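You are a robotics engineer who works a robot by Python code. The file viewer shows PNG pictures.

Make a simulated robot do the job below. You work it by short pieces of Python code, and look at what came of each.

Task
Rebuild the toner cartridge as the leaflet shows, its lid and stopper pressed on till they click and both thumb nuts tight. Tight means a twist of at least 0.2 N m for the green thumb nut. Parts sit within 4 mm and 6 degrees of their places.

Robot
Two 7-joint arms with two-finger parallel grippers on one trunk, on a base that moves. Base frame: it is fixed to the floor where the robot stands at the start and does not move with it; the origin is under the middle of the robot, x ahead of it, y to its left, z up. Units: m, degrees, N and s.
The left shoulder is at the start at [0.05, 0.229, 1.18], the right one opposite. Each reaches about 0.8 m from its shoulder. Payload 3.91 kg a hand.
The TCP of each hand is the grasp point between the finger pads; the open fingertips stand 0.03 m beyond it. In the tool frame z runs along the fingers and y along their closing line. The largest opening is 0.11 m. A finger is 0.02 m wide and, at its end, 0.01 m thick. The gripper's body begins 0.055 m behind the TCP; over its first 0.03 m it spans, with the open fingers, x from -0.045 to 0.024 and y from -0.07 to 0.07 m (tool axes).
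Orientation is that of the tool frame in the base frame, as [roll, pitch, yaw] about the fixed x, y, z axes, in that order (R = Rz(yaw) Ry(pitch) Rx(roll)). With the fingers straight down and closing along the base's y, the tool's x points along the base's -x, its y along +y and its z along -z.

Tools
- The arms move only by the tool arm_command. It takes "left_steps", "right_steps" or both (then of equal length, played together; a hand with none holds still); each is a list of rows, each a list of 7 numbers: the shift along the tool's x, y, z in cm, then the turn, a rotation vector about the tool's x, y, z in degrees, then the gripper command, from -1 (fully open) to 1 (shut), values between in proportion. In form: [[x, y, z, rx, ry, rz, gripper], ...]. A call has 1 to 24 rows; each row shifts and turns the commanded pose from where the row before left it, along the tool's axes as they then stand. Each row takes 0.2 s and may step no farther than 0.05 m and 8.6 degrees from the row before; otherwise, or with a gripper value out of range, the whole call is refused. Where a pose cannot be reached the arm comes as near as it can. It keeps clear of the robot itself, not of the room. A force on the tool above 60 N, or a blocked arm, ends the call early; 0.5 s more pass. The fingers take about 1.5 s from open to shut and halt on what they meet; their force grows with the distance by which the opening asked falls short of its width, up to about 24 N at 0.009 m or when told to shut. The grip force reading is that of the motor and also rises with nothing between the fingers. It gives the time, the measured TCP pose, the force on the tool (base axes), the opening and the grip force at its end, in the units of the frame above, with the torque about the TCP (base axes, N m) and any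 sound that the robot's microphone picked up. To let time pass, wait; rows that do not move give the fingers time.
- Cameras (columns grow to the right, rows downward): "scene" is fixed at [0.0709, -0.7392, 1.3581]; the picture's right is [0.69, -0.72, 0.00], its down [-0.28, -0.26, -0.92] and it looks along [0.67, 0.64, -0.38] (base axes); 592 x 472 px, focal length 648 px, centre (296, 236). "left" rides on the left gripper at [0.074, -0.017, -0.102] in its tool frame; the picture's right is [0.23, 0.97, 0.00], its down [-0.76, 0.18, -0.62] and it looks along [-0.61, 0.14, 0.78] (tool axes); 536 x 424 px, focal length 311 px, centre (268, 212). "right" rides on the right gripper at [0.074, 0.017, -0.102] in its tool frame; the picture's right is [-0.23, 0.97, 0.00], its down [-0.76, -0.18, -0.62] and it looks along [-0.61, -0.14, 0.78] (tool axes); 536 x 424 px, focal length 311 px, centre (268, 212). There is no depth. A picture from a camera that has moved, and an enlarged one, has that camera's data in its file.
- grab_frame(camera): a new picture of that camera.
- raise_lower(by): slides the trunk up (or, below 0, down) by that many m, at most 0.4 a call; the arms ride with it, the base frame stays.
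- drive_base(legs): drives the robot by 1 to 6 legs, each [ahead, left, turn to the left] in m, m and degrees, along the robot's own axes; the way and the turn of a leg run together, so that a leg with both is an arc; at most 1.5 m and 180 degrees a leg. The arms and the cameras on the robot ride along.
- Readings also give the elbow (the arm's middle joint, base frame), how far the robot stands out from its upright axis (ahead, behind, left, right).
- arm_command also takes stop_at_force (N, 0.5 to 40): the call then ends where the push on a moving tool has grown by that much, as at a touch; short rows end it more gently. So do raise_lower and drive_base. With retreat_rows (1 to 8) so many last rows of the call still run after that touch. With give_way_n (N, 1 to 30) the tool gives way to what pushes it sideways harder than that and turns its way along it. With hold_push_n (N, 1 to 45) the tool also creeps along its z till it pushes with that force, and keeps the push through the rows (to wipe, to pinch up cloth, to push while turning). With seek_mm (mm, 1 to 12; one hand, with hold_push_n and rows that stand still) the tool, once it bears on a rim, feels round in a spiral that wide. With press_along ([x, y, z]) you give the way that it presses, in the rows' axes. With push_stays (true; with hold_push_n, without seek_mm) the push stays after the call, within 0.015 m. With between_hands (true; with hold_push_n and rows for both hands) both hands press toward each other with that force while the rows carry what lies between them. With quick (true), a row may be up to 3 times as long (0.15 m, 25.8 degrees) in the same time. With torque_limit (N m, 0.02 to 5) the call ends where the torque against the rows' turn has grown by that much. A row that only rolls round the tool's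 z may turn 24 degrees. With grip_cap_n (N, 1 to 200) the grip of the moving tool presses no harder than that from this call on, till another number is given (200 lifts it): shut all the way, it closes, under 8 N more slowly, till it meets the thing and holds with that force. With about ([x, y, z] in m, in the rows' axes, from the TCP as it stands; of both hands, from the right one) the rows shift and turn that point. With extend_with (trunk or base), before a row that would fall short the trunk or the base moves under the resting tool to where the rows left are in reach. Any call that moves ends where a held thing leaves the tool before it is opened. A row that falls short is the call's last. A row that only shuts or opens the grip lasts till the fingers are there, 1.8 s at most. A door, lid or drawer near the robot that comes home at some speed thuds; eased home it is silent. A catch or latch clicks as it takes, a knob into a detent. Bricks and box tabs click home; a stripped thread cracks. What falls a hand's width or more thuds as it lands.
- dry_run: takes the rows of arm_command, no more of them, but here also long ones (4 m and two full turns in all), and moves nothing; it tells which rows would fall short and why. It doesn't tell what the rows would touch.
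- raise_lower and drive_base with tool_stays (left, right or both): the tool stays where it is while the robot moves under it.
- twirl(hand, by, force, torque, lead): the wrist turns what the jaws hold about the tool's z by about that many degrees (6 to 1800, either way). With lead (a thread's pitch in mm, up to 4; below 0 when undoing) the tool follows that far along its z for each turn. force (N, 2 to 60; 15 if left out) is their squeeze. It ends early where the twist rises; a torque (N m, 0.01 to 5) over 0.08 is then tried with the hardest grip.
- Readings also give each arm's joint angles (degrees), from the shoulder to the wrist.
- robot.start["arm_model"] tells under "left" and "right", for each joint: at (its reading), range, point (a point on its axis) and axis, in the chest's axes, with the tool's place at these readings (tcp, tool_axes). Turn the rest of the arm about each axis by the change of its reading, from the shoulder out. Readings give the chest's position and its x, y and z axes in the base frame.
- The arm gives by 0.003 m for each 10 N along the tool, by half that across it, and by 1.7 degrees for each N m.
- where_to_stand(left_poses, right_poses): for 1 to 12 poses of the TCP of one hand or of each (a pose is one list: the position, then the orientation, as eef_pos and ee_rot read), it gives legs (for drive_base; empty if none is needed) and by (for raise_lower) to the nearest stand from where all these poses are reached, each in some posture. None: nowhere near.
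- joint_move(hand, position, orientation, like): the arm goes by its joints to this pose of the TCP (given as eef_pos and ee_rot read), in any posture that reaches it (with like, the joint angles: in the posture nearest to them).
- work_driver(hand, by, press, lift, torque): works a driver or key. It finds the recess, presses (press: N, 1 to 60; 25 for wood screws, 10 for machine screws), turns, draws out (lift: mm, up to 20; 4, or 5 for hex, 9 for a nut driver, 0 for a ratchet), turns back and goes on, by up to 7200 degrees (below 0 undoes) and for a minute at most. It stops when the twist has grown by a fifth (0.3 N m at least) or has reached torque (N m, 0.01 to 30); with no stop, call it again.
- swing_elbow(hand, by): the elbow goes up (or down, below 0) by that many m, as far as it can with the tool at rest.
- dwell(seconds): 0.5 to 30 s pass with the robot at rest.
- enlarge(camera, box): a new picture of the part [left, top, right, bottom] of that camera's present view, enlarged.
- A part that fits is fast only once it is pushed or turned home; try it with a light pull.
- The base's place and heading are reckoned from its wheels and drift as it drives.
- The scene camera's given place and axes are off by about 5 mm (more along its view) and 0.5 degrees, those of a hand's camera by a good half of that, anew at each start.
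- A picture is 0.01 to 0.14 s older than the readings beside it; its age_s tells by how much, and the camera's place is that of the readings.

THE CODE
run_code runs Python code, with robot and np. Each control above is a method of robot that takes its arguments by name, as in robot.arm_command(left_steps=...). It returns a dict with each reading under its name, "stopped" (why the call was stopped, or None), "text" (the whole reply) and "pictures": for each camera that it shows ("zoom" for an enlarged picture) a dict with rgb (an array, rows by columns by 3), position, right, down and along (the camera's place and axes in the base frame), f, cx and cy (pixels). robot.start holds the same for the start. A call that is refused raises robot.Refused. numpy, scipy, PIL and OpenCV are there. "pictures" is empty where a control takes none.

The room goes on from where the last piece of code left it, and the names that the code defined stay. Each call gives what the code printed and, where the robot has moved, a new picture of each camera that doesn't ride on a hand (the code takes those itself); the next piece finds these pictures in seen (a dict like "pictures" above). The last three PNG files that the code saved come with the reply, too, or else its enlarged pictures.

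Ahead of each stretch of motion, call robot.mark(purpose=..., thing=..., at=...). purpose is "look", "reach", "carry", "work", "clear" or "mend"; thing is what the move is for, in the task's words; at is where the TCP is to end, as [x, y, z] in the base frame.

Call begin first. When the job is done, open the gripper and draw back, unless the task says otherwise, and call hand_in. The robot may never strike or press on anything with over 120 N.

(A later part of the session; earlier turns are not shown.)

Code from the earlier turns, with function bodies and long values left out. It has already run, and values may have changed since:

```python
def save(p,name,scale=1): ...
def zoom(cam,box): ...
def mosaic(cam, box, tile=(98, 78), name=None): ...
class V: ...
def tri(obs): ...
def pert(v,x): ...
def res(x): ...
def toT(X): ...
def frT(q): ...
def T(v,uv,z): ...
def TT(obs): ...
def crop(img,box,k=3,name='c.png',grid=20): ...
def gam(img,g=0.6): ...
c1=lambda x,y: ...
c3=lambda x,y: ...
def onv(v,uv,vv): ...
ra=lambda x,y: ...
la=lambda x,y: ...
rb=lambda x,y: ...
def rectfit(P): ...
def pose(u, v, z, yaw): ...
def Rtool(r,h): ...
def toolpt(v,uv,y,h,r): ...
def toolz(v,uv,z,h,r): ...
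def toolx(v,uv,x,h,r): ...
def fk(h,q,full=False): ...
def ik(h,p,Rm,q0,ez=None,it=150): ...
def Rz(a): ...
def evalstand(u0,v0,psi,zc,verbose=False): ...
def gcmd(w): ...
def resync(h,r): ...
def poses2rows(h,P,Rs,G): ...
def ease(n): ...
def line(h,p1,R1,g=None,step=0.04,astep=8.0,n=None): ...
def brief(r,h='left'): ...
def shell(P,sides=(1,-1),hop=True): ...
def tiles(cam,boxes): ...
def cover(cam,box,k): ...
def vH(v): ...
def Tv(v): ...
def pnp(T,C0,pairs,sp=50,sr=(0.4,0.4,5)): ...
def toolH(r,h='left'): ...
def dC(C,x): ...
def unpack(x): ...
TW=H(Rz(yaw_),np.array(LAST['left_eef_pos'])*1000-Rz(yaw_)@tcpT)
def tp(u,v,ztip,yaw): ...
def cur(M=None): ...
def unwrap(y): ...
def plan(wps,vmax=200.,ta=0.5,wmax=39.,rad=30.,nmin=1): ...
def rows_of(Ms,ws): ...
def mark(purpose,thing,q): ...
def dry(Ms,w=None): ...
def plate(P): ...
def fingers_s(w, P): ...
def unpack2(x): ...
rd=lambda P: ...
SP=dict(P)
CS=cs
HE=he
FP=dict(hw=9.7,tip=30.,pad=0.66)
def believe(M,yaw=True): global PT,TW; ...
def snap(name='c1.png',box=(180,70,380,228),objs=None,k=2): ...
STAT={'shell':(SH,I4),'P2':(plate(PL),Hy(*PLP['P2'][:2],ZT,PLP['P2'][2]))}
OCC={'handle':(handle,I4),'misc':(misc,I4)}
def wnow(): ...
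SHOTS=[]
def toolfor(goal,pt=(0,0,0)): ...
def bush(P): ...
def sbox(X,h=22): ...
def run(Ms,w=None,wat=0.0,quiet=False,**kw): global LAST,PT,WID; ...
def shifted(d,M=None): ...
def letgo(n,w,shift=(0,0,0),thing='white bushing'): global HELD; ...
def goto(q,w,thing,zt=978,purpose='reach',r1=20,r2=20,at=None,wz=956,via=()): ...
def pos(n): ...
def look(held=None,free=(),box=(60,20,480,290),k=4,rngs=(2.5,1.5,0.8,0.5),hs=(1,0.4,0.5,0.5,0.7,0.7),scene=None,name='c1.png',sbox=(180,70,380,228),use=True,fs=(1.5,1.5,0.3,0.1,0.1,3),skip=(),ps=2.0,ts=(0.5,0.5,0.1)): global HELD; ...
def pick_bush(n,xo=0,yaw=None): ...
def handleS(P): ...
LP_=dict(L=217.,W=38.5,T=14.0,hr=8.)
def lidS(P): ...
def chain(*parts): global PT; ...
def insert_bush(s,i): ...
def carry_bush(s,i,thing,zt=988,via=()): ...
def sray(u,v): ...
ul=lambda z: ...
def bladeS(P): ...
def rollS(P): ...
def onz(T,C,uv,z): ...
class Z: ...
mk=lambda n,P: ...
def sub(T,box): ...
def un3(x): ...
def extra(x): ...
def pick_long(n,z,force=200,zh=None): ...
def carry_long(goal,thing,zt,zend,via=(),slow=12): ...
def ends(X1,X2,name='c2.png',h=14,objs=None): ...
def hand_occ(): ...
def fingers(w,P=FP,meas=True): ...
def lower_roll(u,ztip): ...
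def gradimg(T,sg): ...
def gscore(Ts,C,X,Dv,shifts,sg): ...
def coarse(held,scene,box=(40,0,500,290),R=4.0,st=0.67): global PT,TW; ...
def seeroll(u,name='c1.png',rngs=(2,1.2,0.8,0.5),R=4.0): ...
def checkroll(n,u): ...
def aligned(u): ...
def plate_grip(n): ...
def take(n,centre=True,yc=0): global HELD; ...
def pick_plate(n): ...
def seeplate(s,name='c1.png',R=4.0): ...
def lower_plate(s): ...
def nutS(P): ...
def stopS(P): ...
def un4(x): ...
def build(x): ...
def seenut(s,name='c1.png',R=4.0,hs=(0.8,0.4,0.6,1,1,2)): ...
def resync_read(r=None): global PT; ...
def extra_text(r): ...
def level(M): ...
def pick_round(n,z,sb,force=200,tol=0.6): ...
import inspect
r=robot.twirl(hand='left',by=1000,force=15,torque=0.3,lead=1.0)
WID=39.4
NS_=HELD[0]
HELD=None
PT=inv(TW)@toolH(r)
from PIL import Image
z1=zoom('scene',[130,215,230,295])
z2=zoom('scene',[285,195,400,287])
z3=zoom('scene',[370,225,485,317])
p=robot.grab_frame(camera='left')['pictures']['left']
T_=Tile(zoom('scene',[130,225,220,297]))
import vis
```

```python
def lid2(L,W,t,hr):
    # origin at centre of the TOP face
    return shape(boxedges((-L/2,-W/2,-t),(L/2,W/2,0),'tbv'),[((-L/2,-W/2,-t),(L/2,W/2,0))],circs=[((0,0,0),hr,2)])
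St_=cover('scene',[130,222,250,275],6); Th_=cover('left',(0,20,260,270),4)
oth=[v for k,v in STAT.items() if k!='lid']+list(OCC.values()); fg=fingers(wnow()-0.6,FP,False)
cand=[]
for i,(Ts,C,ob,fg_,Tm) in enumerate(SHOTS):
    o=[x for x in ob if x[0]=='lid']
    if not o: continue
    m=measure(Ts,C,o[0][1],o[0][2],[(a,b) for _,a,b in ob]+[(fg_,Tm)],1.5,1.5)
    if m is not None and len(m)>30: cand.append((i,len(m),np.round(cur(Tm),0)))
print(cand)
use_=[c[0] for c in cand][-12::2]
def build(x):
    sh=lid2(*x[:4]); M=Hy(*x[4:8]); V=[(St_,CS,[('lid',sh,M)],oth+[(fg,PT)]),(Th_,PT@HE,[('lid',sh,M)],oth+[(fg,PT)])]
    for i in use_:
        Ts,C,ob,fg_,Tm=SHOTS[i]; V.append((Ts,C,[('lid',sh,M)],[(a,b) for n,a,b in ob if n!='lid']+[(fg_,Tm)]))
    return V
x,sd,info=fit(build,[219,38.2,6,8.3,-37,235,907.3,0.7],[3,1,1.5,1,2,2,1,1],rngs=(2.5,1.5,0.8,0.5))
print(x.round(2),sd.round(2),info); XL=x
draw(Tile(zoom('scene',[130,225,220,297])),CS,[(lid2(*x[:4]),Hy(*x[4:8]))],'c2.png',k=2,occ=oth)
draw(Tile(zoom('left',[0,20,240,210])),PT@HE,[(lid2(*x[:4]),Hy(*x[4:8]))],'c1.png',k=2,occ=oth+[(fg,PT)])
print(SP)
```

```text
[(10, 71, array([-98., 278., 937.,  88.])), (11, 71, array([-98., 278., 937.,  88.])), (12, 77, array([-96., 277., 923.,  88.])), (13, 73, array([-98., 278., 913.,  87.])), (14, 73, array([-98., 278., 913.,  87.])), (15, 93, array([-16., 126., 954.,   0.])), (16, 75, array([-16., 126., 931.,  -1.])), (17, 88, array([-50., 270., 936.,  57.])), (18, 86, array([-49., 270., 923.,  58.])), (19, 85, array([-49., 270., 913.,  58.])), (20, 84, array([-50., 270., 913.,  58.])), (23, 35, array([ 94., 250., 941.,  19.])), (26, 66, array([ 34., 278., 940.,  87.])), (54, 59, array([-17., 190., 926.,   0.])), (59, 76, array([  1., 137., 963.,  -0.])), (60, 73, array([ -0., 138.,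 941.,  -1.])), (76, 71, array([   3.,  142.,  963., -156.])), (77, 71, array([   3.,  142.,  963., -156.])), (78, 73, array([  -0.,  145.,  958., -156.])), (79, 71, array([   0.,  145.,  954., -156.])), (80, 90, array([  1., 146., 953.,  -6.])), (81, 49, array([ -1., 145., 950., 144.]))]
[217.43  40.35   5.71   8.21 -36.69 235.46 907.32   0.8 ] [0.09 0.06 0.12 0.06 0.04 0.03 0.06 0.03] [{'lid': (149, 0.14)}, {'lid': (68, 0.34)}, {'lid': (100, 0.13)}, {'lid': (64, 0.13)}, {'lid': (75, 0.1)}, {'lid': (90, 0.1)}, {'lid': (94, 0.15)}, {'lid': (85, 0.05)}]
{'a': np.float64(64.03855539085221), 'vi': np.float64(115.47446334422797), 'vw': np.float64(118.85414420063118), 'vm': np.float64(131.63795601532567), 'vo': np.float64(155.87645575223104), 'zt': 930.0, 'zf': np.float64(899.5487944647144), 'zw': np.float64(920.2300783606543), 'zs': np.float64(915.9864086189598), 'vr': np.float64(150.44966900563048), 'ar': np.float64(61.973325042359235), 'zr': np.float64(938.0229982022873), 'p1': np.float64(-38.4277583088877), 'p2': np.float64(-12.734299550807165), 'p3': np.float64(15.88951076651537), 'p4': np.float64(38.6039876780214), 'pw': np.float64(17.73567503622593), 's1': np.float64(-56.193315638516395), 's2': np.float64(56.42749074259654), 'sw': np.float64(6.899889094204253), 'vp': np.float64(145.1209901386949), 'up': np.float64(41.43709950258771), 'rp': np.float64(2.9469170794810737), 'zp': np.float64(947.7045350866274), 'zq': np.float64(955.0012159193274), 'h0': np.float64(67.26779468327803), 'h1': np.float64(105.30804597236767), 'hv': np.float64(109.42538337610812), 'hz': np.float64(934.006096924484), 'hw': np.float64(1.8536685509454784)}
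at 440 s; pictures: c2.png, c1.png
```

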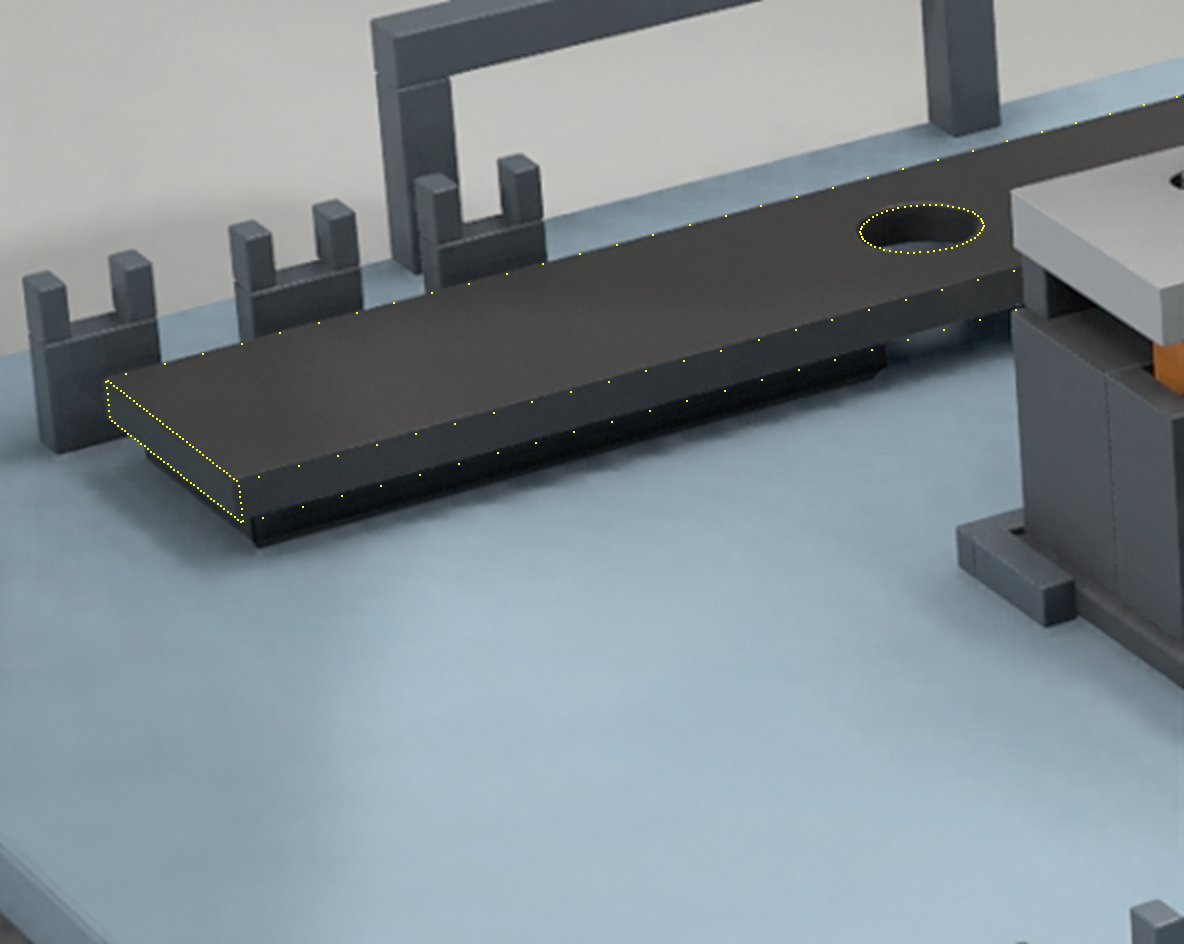

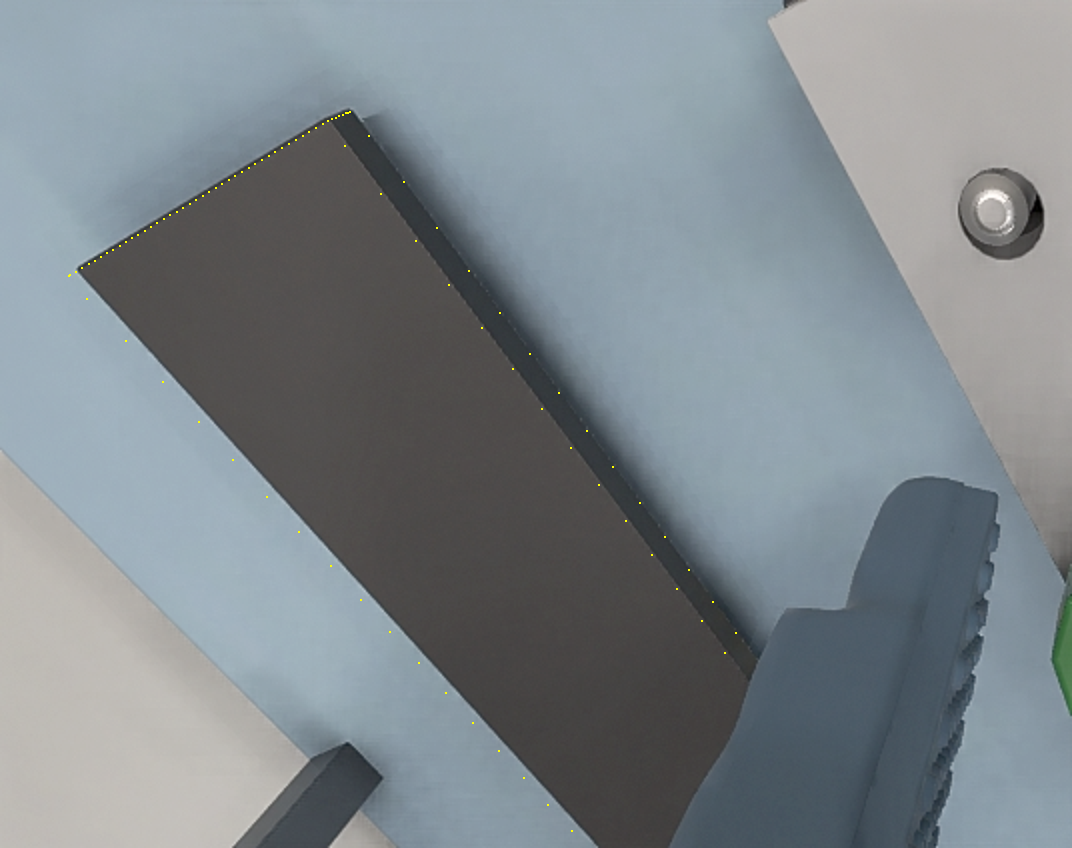

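```python
use_=[15,17,23,26,54,59,76,80]
def build(x):
    sh=lid2(*x[:4]); M=Hy(*x[4:8]); o=x[8:].reshape(-1,4)
    sft=lambda C,d: Hy(d[0],d[1],d[2],0)@Hy(-37,235,0,d[3])@Hy(37,-235,0,0)@C
    V=[(St_,sft(CS,o[0]),[('lid',sh,M)],oth+[(fg,PT)]),(Th_,sft(PT@HE,o[1]),[('lid',sh,M)],oth+[(fg,PT)])]
    for k,i in enumerate(use_):
        Ts,C,ob,fg_,Tm=SHOTS[i]; V.append((Ts,sft(C,o[2+k]),[('lid',sh,M)],[(a,b) for n,a,b in ob if n!='lid']+[(fg_,Tm)]))
    return V
nv=2+len(use_)
x,sd,info=fit(build,np.r_[218,38.3,5.5,8.3,-36.7,235,907.3,0.7,np.zeros(4*nv)],np.r_[3,1,1.5,1,2,2,1,1,np.tile([.8,.8,.5,.2],nv)],rngs=(2.,1.2,0.8,0.5))
print(x[:8].round(2),sd[:8].round(2),info); print(x[8:].reshape(-1,4).round(2)); XL=x
V=build(x)
draw(Tile(zoom('scene',[130,225,220,297])),V[0][1],[(lid2(*x[:4]),Hy(*x[4:8]))],'c2.png',k=2,occ=oth)
draw(Tile(zoom('left',[0,20,240,210])),V[1][1],[(lid2(*x[:4]),Hy(*x[4:8]))],'c1.png',k=2,occ=oth+[(fg,PT)])
```

```text
[217.3   39.37   5.69   8.43 -36.68 235.59 906.99   0.75] [0.44 0.09 0.08 0.04 0.26 0.31 0.35 0.07] [{'lid': (153, 0.07)}, {'lid': (87, 0.02)}, {'lid': (127, 0.04)}, {'lid': (110, 0.05)}, {'lid': (40, 0.02)}, {'lid': (71, 0.01)}, {'lid': (79, 0.06)}, {'lid': (100, 0.04)}, {'lid': (101, 0.05)}, {'lid': (116, 0.04)}]
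[[ 0.21 -0.41 -0.39  0.04]
 [-0.49  0.58  0.44 -0.04]
 [ 0.23  0.29  0.12 -0.03]
 [ 0.24 -0.31  0.05  0.07]
 [ 0.1  -0.15  0.1  -0.01]
 [ 0.16 -0.45 -0.25 -0.02]
 [ 0.11  0.32 -0.57  0.07]
 [ 0.2   0.39 -0.07 -0.03]
 [ 0.24  0.45  0.28 -0.1 ]
 [-0.73  0.16  0.5   0.08]]
at 440 s; pictures: c2.png, c1.png
```

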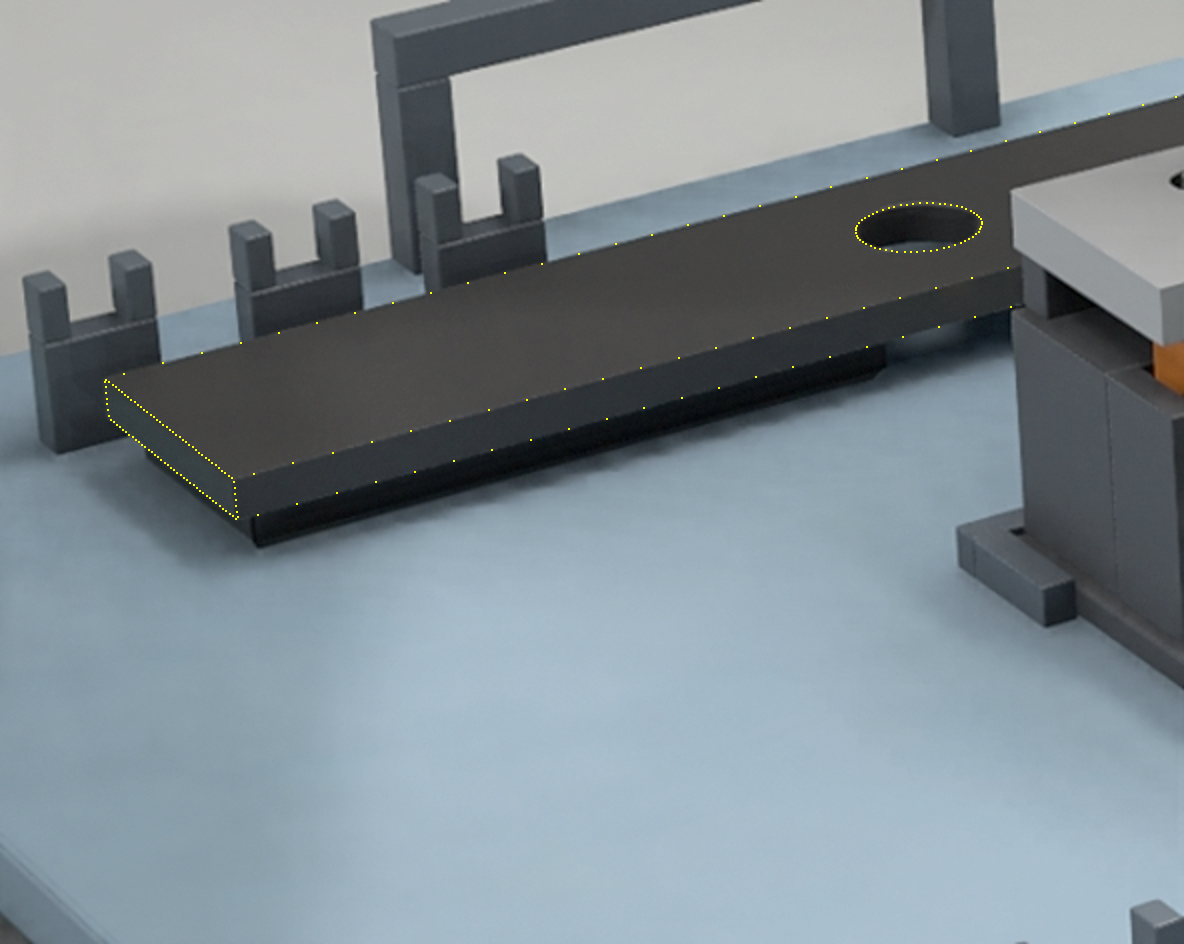

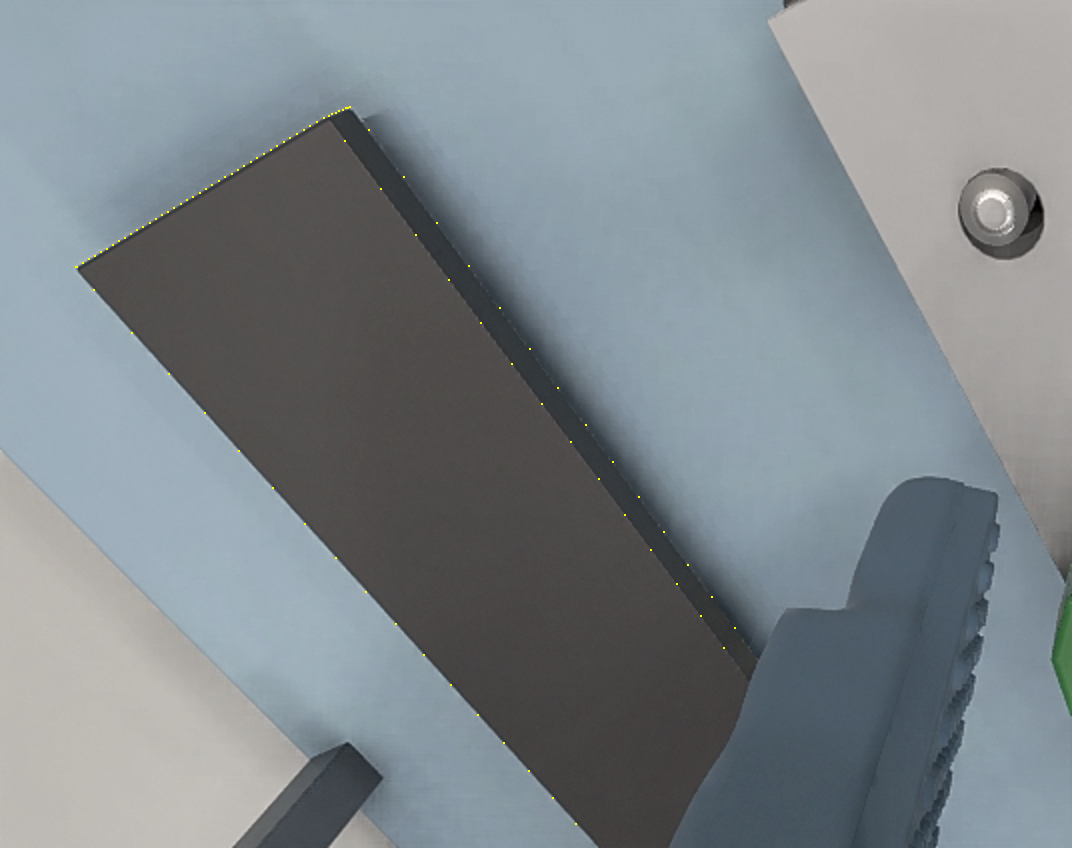

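```python
LS=lid2(217.4,39.4,5.7,8.43); LS['boxes']+= [((-105,-16.5,-12.8),(-14,16.5,-5.7)),((14,-16.5,-12.8),(105,16.5,-5.7))]
STAT['lid']=(LS,Hy(-36.7,235.6,907.0,0.75))
print(cur())
c=cur(); mark('reach','hopper lid',(-36.7,235.6,902.5))
Ms=chain(([(c[0],c[1],c[2]+8,c[3])],dict(vmax=50,ta=0.2)),([(c[0],c[1],974,c[3],10),(-36.7,235.6,968,180.75,25),(-36.7,235.6,916,180.75)],dict(vmax=130,ta=0.5)))
Ms=plan([(c[0],c[1],976,c[3],10),(-36.7,235.6,968,180.75,25),(-36.7,235.6,916,180.75)],vmax=130,ta=0.6)
for M in Ms: print(np.round(cur(M),1))
ws=[];up=False
for M in Ms:
    up=up or cur(M)[2]>962; ws.append(53 if up else WID)
print(dry(Ms))
Image.fromarray(z1['rgb']).save('c1.png')
```

```text
[ -0.6108 145.3885 950.1819 143.7382]
[ -0.6 145.4 954.  143.7]
[ -0.6 145.4 965.6 143.7]
[ -4.7 155.6 975.1 147.9]
[-11.5 172.6 973.6 154.9]
[-18.3 189.5 972.1 161.8]
[-25.  206.5 970.6 168.8]
[-31.8 223.4 968.8 175.7]
[ -36.1  234.1  950.7 -179.9]
[ -36.7  235.6  931.5 -179.3]
[ -36.7  235.6  919.9 -179.2]
[ -36.7  235.6  916.  -179.3]
11 every row is in reach
None
at 440 s; pictures: scene, c1.png
```

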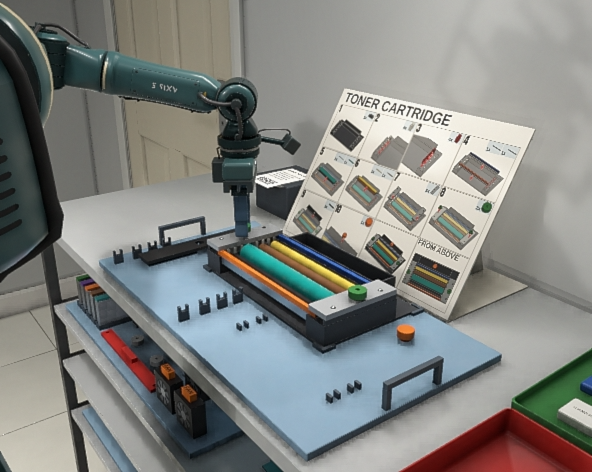

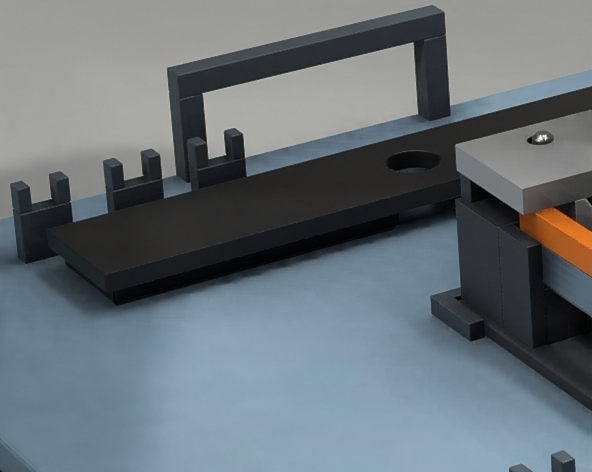

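```python
r=run(Ms,ws)
coarse(None,None,R=4.0)
look(free=['lid'],scene=[130,215,270,285],rngs=(2,1.2,0.8,0.5),box=(40,0,500,290),sbox=(110,0,450,270),fs=(1,1,.4,.1,.1,.5),ts=(.2,.2,.03))
T_=Tile(zoom('scene',[130,205,240,292])); draw(T_,CS,list(STAT.values()),'c2.png',k=2,occ=[(fingers(wnow(),FP,False),PT)])
print(level(PT))
```

```text
t 442.1 cmd [ -36.7  235.6  916.  -179.3] read [ -35.1  237.4  913.7 -179.4] F [ 0.5 -1.2 -0.6] Tz 0.0 w 52.5 gf 0.2
coarse [2.  0.  0.7] 3.43
tool [ -35.14  235.3   916.4  -179.14] d [-0.47 -0.32 -0.29  0.13  0.01  0.11] sd [0.31 0.26 0.24] tray [ 0.02 -0.   -0.  ] [{'shell': (16, 0.04), 'lid': (69, 0.03), 'orange': (1, 0.35), 'P1': (62, 0.07), 'n2': (2, 0.43)}, {'shell': (150, 0.09), 'W4': (5, 0.06), 'W3': (24, 0.16), 'W2': (25, 0.31), 'lid': (135, 0.05), 'W1': (9, 0.22), 'orange': (64, 0.17), 'black': (29, 0.05), 'drum': (22, 0.11), 'brown': (12, 0.06), 'P1': (133, 0.07), 'n2': (105, 0.13)}]
lid [-36.17 235.62 907.36   0.04   0.07   0.87]
[0. 0.]
at 442 s; pictures: scene, c1.png, c2.png
```

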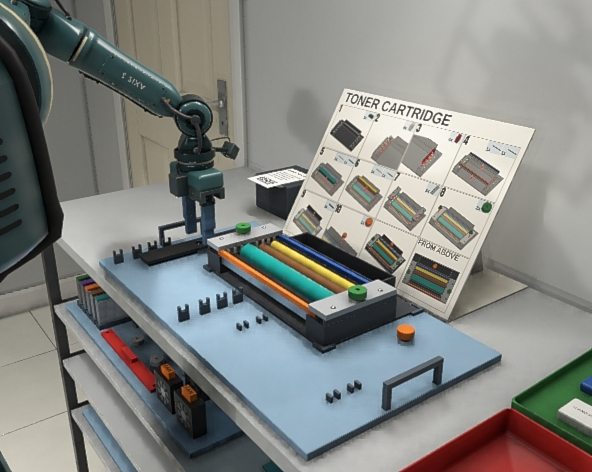

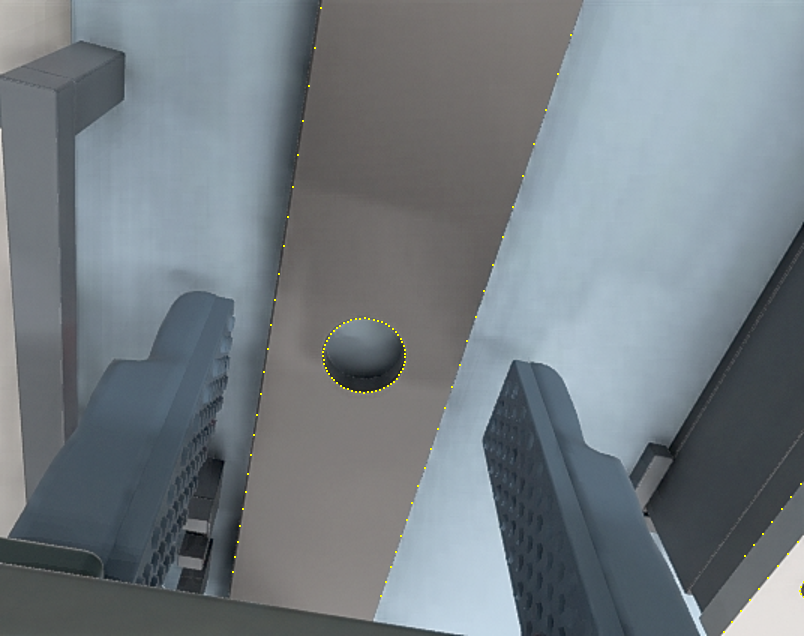

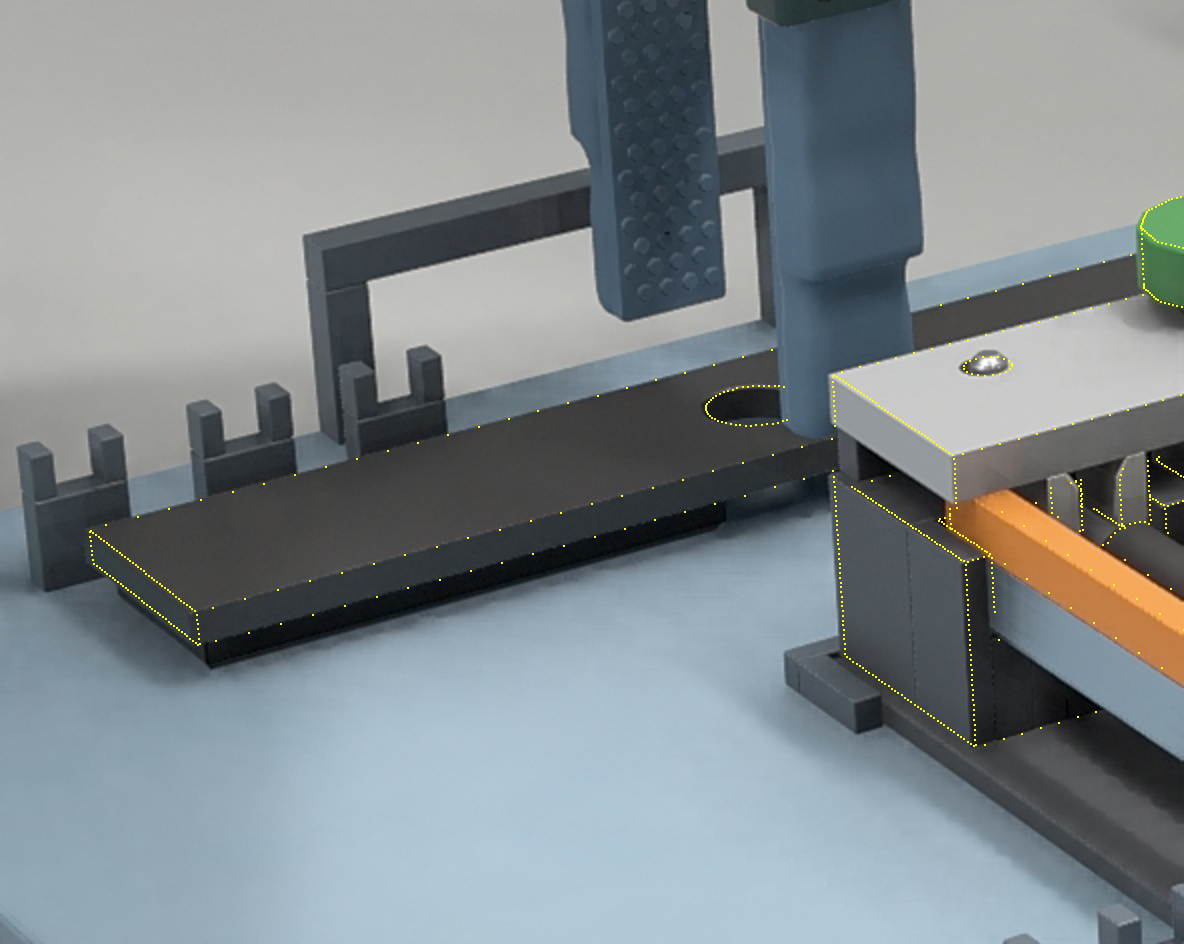

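```python
b=pos('lid'); print(b)
r=run(plan([(b[0],b[1],910,b[3]+180,3),(b[0],b[1],902.9,b[3]+180)],vmax=30,ta=0.4),stop_at_force=4)
look(free=['lid'],scene=[130,215,270,285],rngs=(2,1.2,0.8,0.5),box=(40,0,500,290),sbox=(110,0,450,270),fs=(.3,.3,.1,.05,.05,.2),ts=(.1,.1,.02))
print(xH(inv(PT)@STAT['lid'][1]).round(2))
T_=Tile(zoom('scene',[170,215,230,263])); draw(T_,CS,list(STAT.values())+[(fingers(wnow(),FP,True),PT)],'c2.png',k=2,occ=[])
```

```text
[-36.17 235.62 907.36   0.87]
t 443.6 cmd [ -36.2  235.6  902.9 -179.1] read [ -34.7  237.2  901.3 -179.2] F [-0.2 -0.2 -0.2] Tz 0.02 w 52.5 gf 0.2
tool [ -36.6   235.65  903.69 -179.18] d [-0.43  0.03  0.79  0.05  0.03 -0.05] sd [0.23 0.2  0.2 ] tray [-0.  0.  0.] [{'shell': (13, 0.03), 'lid': (65, 0.03), 'P1': (31, 0.07)}, {'shell': (152, 0.09), 'W4': (5, 0.06), 'W3': (24, 0.13), 'W2': (25, 0.3), 'lid': (131, 0.06), 'W1': (9, 0.22), 'orange': (64, 0.17), 'black': (29, 0.05), 'drum': (22, 0.11), 'brown': (12, 0.06), 'P1': (133, 0.07), 'n2': (105, 0.13)}]
lid [-36.21 235.66 907.36   0.05   0.07   0.87]
[   0.39   -0.     26.33 -179.95    0.08   -0.12]
at 444 s; pictures: scene, c1.png, c2.png
```

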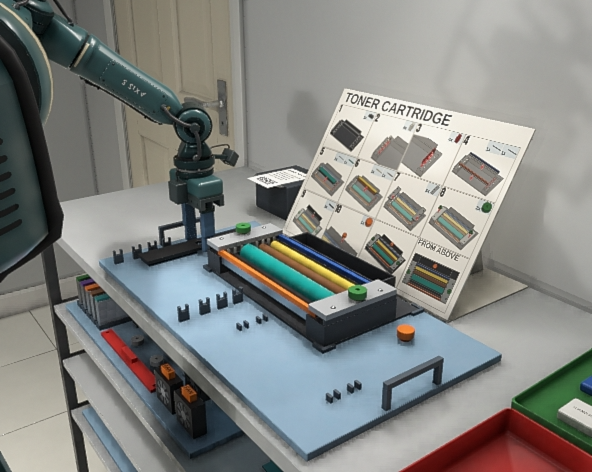

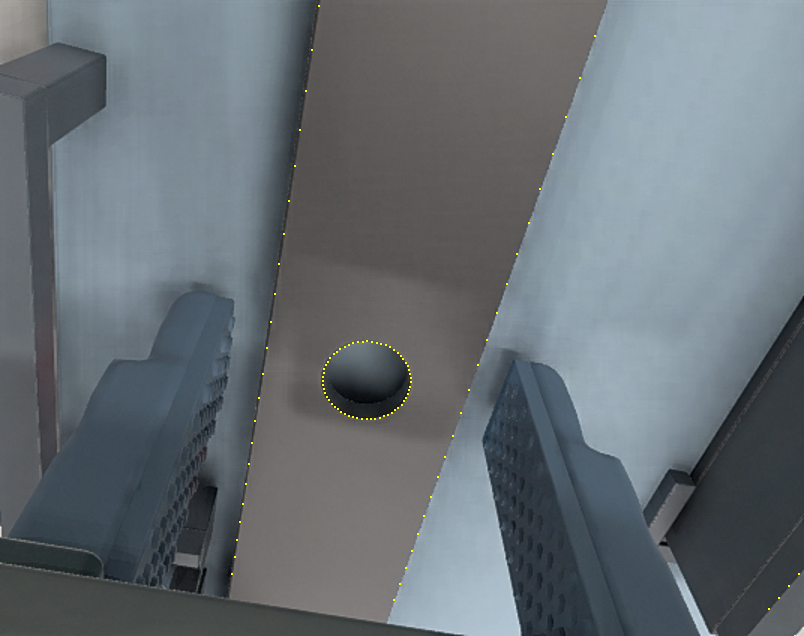

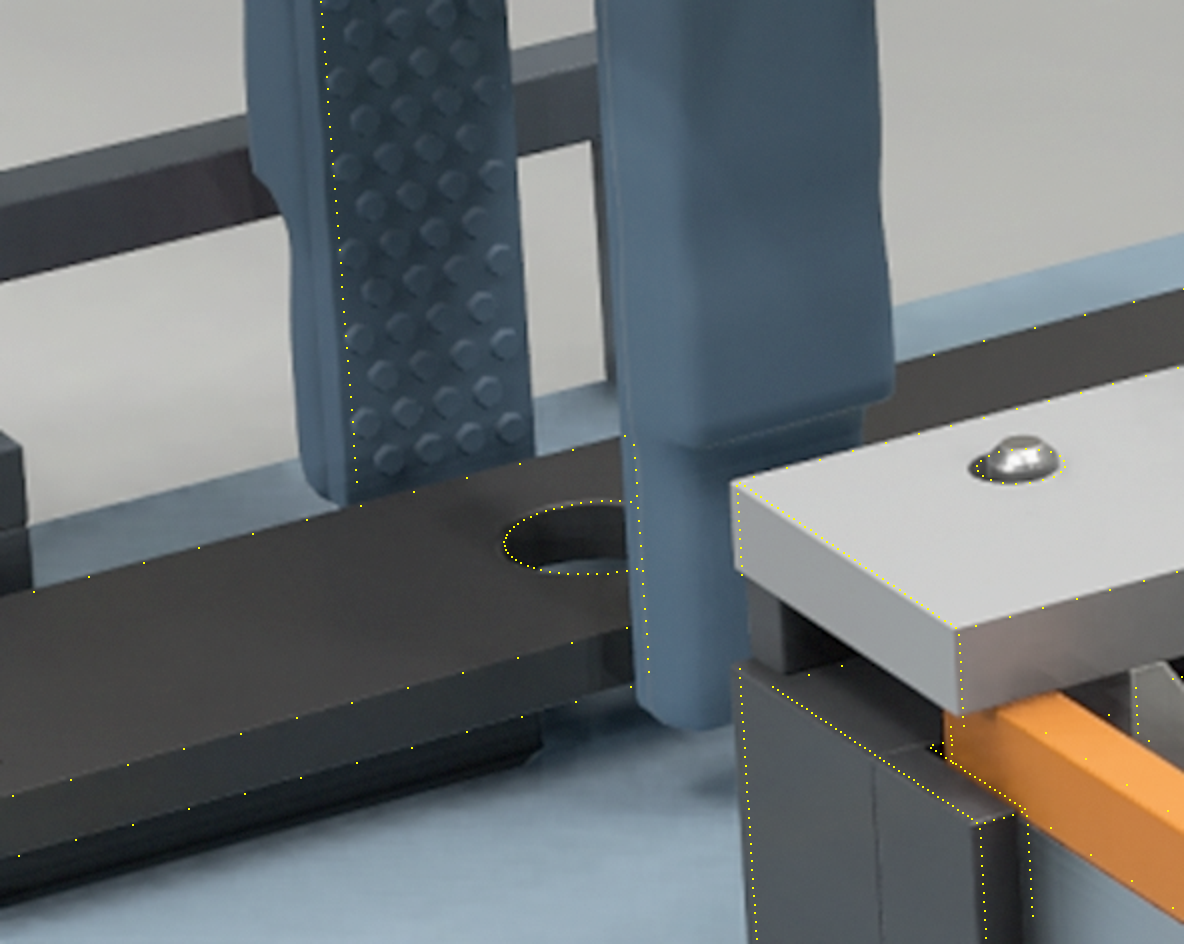

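```python
r=run([shifted((0,0,-0.7))],0,grip_cap_n=200); take('lid')
look(HELD,scene=[130,215,270,285],hs=(.6,.4,.5,.3,.3,.3),rngs=(2,1.2,0.8,0.5),box=(40,0,500,290),sbox=(110,0,450,270),ts=(.1,.1,.02))
print(xH(HELD[1]).round(2))
T_=Tile(zoom('scene',[255,222,405,300])); draw(T_,CS,list(STAT.values()),'c2.png',k=2,occ=[],g=0.5)
print([ (i,np.round(cur(s[4]))) for i,s in enumerate(SHOTS) if abs(cur(s[4])[1])<150 and cur(s[4])[0]>10])
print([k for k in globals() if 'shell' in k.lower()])
```

```text
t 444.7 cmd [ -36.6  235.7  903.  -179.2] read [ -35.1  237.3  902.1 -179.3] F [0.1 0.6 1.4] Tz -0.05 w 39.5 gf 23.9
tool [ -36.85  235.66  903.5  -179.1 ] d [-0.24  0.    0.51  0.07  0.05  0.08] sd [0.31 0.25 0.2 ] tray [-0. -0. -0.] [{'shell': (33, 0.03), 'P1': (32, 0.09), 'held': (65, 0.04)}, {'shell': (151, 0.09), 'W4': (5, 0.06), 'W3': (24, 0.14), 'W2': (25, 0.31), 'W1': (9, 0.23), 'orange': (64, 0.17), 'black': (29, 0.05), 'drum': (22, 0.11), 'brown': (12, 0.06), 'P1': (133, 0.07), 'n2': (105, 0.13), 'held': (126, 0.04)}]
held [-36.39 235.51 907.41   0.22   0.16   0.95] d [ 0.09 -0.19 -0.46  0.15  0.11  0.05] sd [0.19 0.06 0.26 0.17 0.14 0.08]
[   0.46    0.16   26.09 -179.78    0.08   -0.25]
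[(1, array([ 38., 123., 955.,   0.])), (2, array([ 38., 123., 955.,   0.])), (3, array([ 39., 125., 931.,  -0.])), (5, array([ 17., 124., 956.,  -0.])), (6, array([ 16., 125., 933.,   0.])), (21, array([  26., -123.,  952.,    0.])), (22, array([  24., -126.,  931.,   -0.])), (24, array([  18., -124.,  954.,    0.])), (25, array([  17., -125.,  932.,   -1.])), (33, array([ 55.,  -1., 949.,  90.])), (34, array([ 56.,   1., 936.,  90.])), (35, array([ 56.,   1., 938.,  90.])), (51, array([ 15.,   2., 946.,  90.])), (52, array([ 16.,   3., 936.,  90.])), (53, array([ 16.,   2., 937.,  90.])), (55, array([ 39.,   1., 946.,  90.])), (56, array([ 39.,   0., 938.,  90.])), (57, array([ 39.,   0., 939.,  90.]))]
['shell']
at 445 s; pictures: scene, c1.png, c2.png
```

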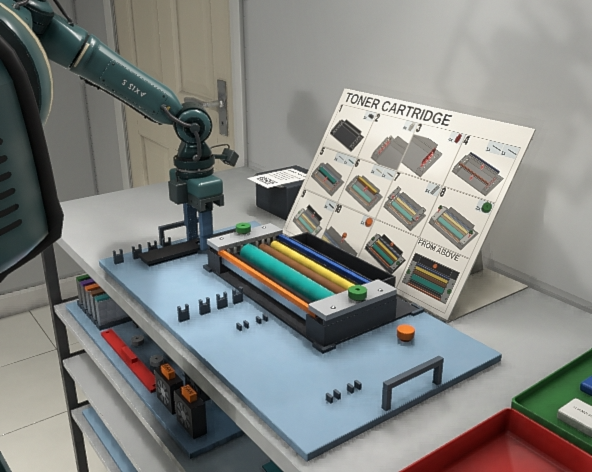

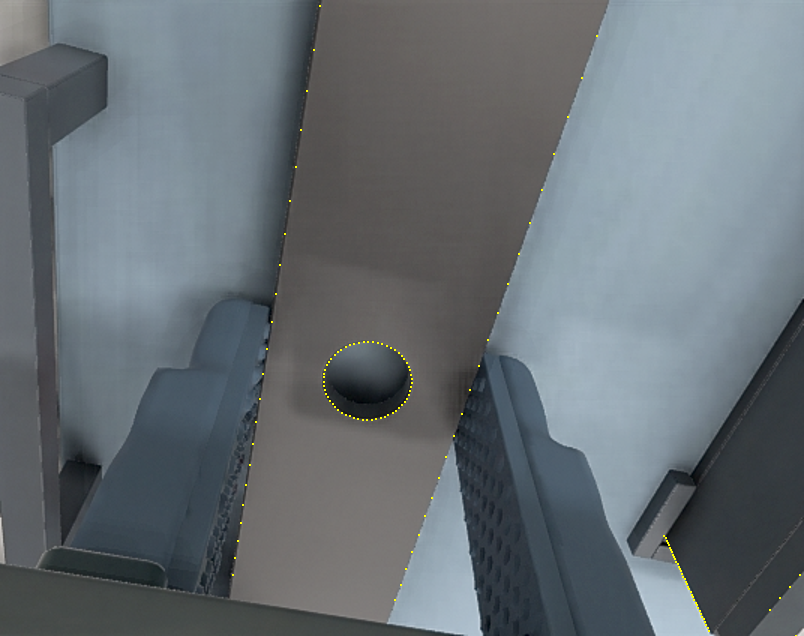

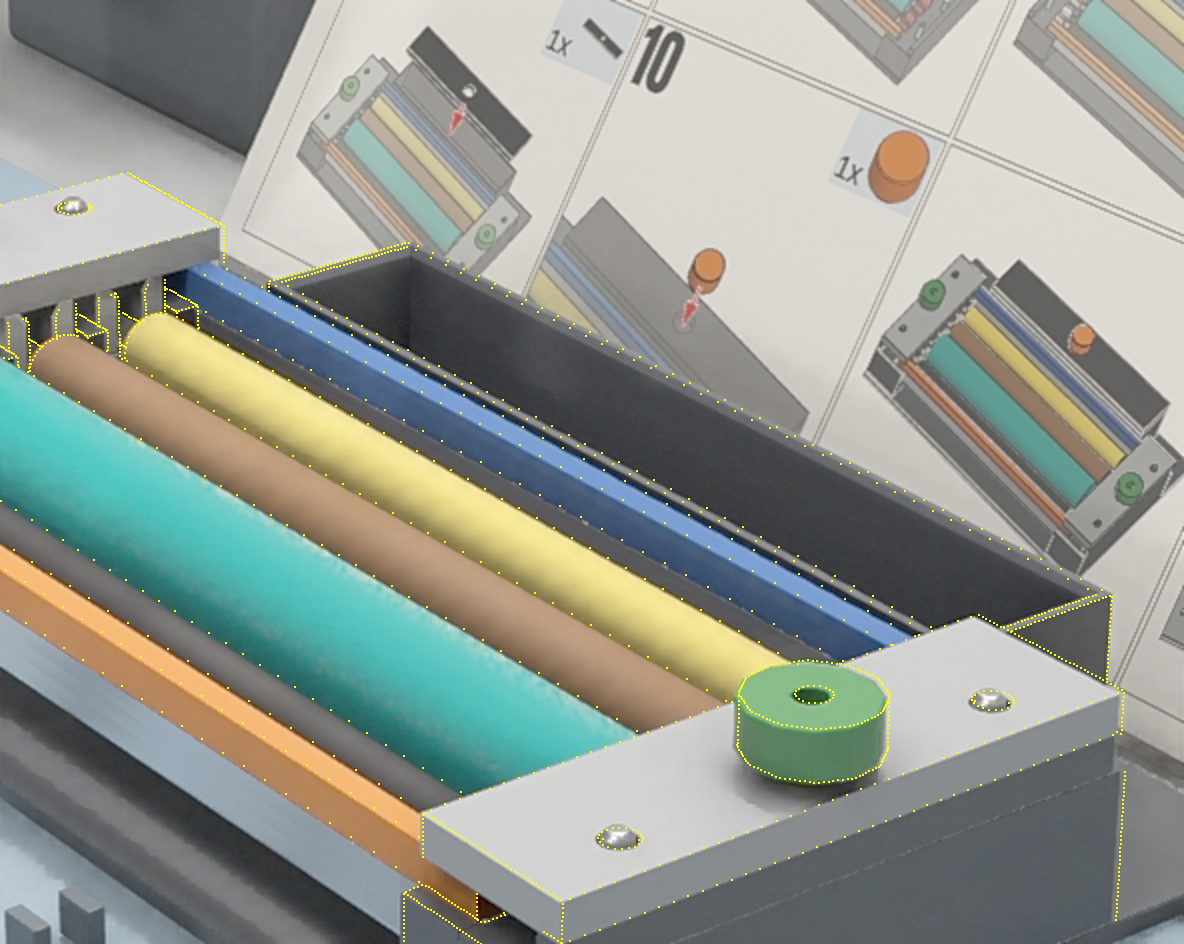

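```python
def hop(h0,h1,va,vb,hz,hw):
    E=boxedges((h0,va,900),(h1,vb,hz),'t')+boxedges((h0+hw,va+hw,900),(h1-hw,vb-hw,hz),'t')
    E+=[((a,b,hz-15),(a,b,hz)) for a in (h0,h1) for b in (va,vb)]
    B=[((h0,va,899),(h0+hw,vb,hz)),((h1-hw,va,899),(h1,vb,hz)),((h0,va,899),(h1,va+hw,hz)),((h0,vb-hw,899),(h1,vb,hz))]
    return shape(E,B)
shl=STAT['shell'][0]
nohop=shape([e for e in shl['edges'] if max(e[0][0],e[1][0])<66 ],[b for b in shl['boxes'] if not (min(b[0][0],b[1][0])>65)],shl['cyls'],shl['circs'],shl['occ'])
print(len(shl['edges']),len(nohop['edges']),len(shl['boxes']),len(nohop['boxes']), ypr(STAT['shell'][1]))
StH=cover('scene',[255,240,405,300],6); use_=[1,3,5,21,22,24,33,35,55,57]
def build(x):
    hs_=hop(*x[:6]); o=x[6:].reshape(-1,3)
    V=[(StH,Hy(*o[0])@CS,[('hop',hs_,STAT['shell'][1]),('sh',nohop,STAT['shell'][1])]+[(n,*STAT[n]) for n in ('P1','P2','blue')],[v for k,v in STAT.items() if k not in('shell','P1','P2','blue')])]
    for k,i in enumerate(use_):
        Ts,C,ob,fg_,Tm=SHOTS[i]; Msh=[b for n,a,b in ob if n=='shell'][0]
        V.append((Ts,Hy(*o[1+k])@C,[('hop',hs_,Msh),('sh',nohop,Msh)],[(a,b) for n,a,b in ob if n!='shell']+[(fg_,Tm)]))
    return V
nv=1+len(use_)
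x,sd,info=fit(build,np.r_[67.2,105.6,-109.2,109.2,934.2,1.9,np.zeros(3*nv)],np.r_[1,1,1,1,1,.4,np.tile([.3,.3,.3],nv)],rngs=(1.0,0.7,0.5),step=2.5)
print(x[:6].round(2),sd[:6].round(2),info); print(x[6:].reshape(-1,3).round(2)); XH=x
V=build(x)
def showshot(V,k,name):
    Ts,C,ob,oc=V[k]; ims=[draw(t,C,[(a,b) for _,a,b in ob[:1]],None,k=1,occ=oc,g=0.55) for t in Ts]; return ims
ims=showshot(V,8,None); print(len(ims),ims[0].size)
draw(Tile(zoom('scene',[280,235,330,275])),V[0][1],[(hop(*x[:6]),STAT['shell'][1])],'c1.png',k=1.5,occ=V[0][3],g=0.5)
draw(Tile(zoom('scene',[360,265,410,305])),V[0][1],[(hop(*x[:6]),STAT['shell'][1])],'c2.png',k=1.5,occ=V[0][3],g=0.5)
W_=Image.new('RGB',(ims[0].size[0]*2,ims[0].size[1]*2))
for j,im in enumerate(ims[:4]): W_.paste(im,((j%2)*im.size[0],(j//2)*im.size[1]))
W_.save('c3.png')
```

```text
143 130 34 30 [0. 0. 0. 0. 0. 0.]
[  67.47  105.23 -109.36  109.99  933.9     1.67] [0.12 0.15 0.07 0.3  0.12 0.04] [{'hop': (170, 0.12), 'sh': (51, 0.05), 'P1': (15, 0.23), 'P2': (122, 0.12), 'blue': (103, 0.04)}, {'hop': (43, 0.05), 'sh': (188, 0.09)}, {'hop': (24, 0.05), 'sh': (181, 0.1)}, {'hop': (29, 0.03), 'sh': (194, 0.08)}, {'hop': (99, 0.05), 'sh': (190, 0.07)}, {'hop': (38, 0.06), 'sh': (180, 0.05)}, {'hop': (76, 0.03), 'sh': (182, 0.06)}, {'hop': (71, 0.06), 'sh': (10, 0.09)}, {'hop': (65, 0.04), 'sh': (0, 0)}, {'hop': (77, 0.08), 'sh': (0, 0)}, {'hop': (67, 0.1), 'sh': (0, 0)}]
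[[ 0.46 -0.24  0.14]
 [ 0.01  0.04 -0.07]
 [-0.05 -0.08  0.07]
 [-0.03 -0.    0.1 ]
 [ 0.03 -0.   -0.09]
 [ 0.   -0.01 -0.02]
 [ 0.02 -0.01  0.  ]
 [-0.11  0.14  0.11]
 [-0.01 -0.   -0.13]
 [-0.04  0.    0.05]
 [-0.06  0.    0.06]]
12 (536, 424)
at 445 s; pictures: c1.png, c2.png, c3.png
```

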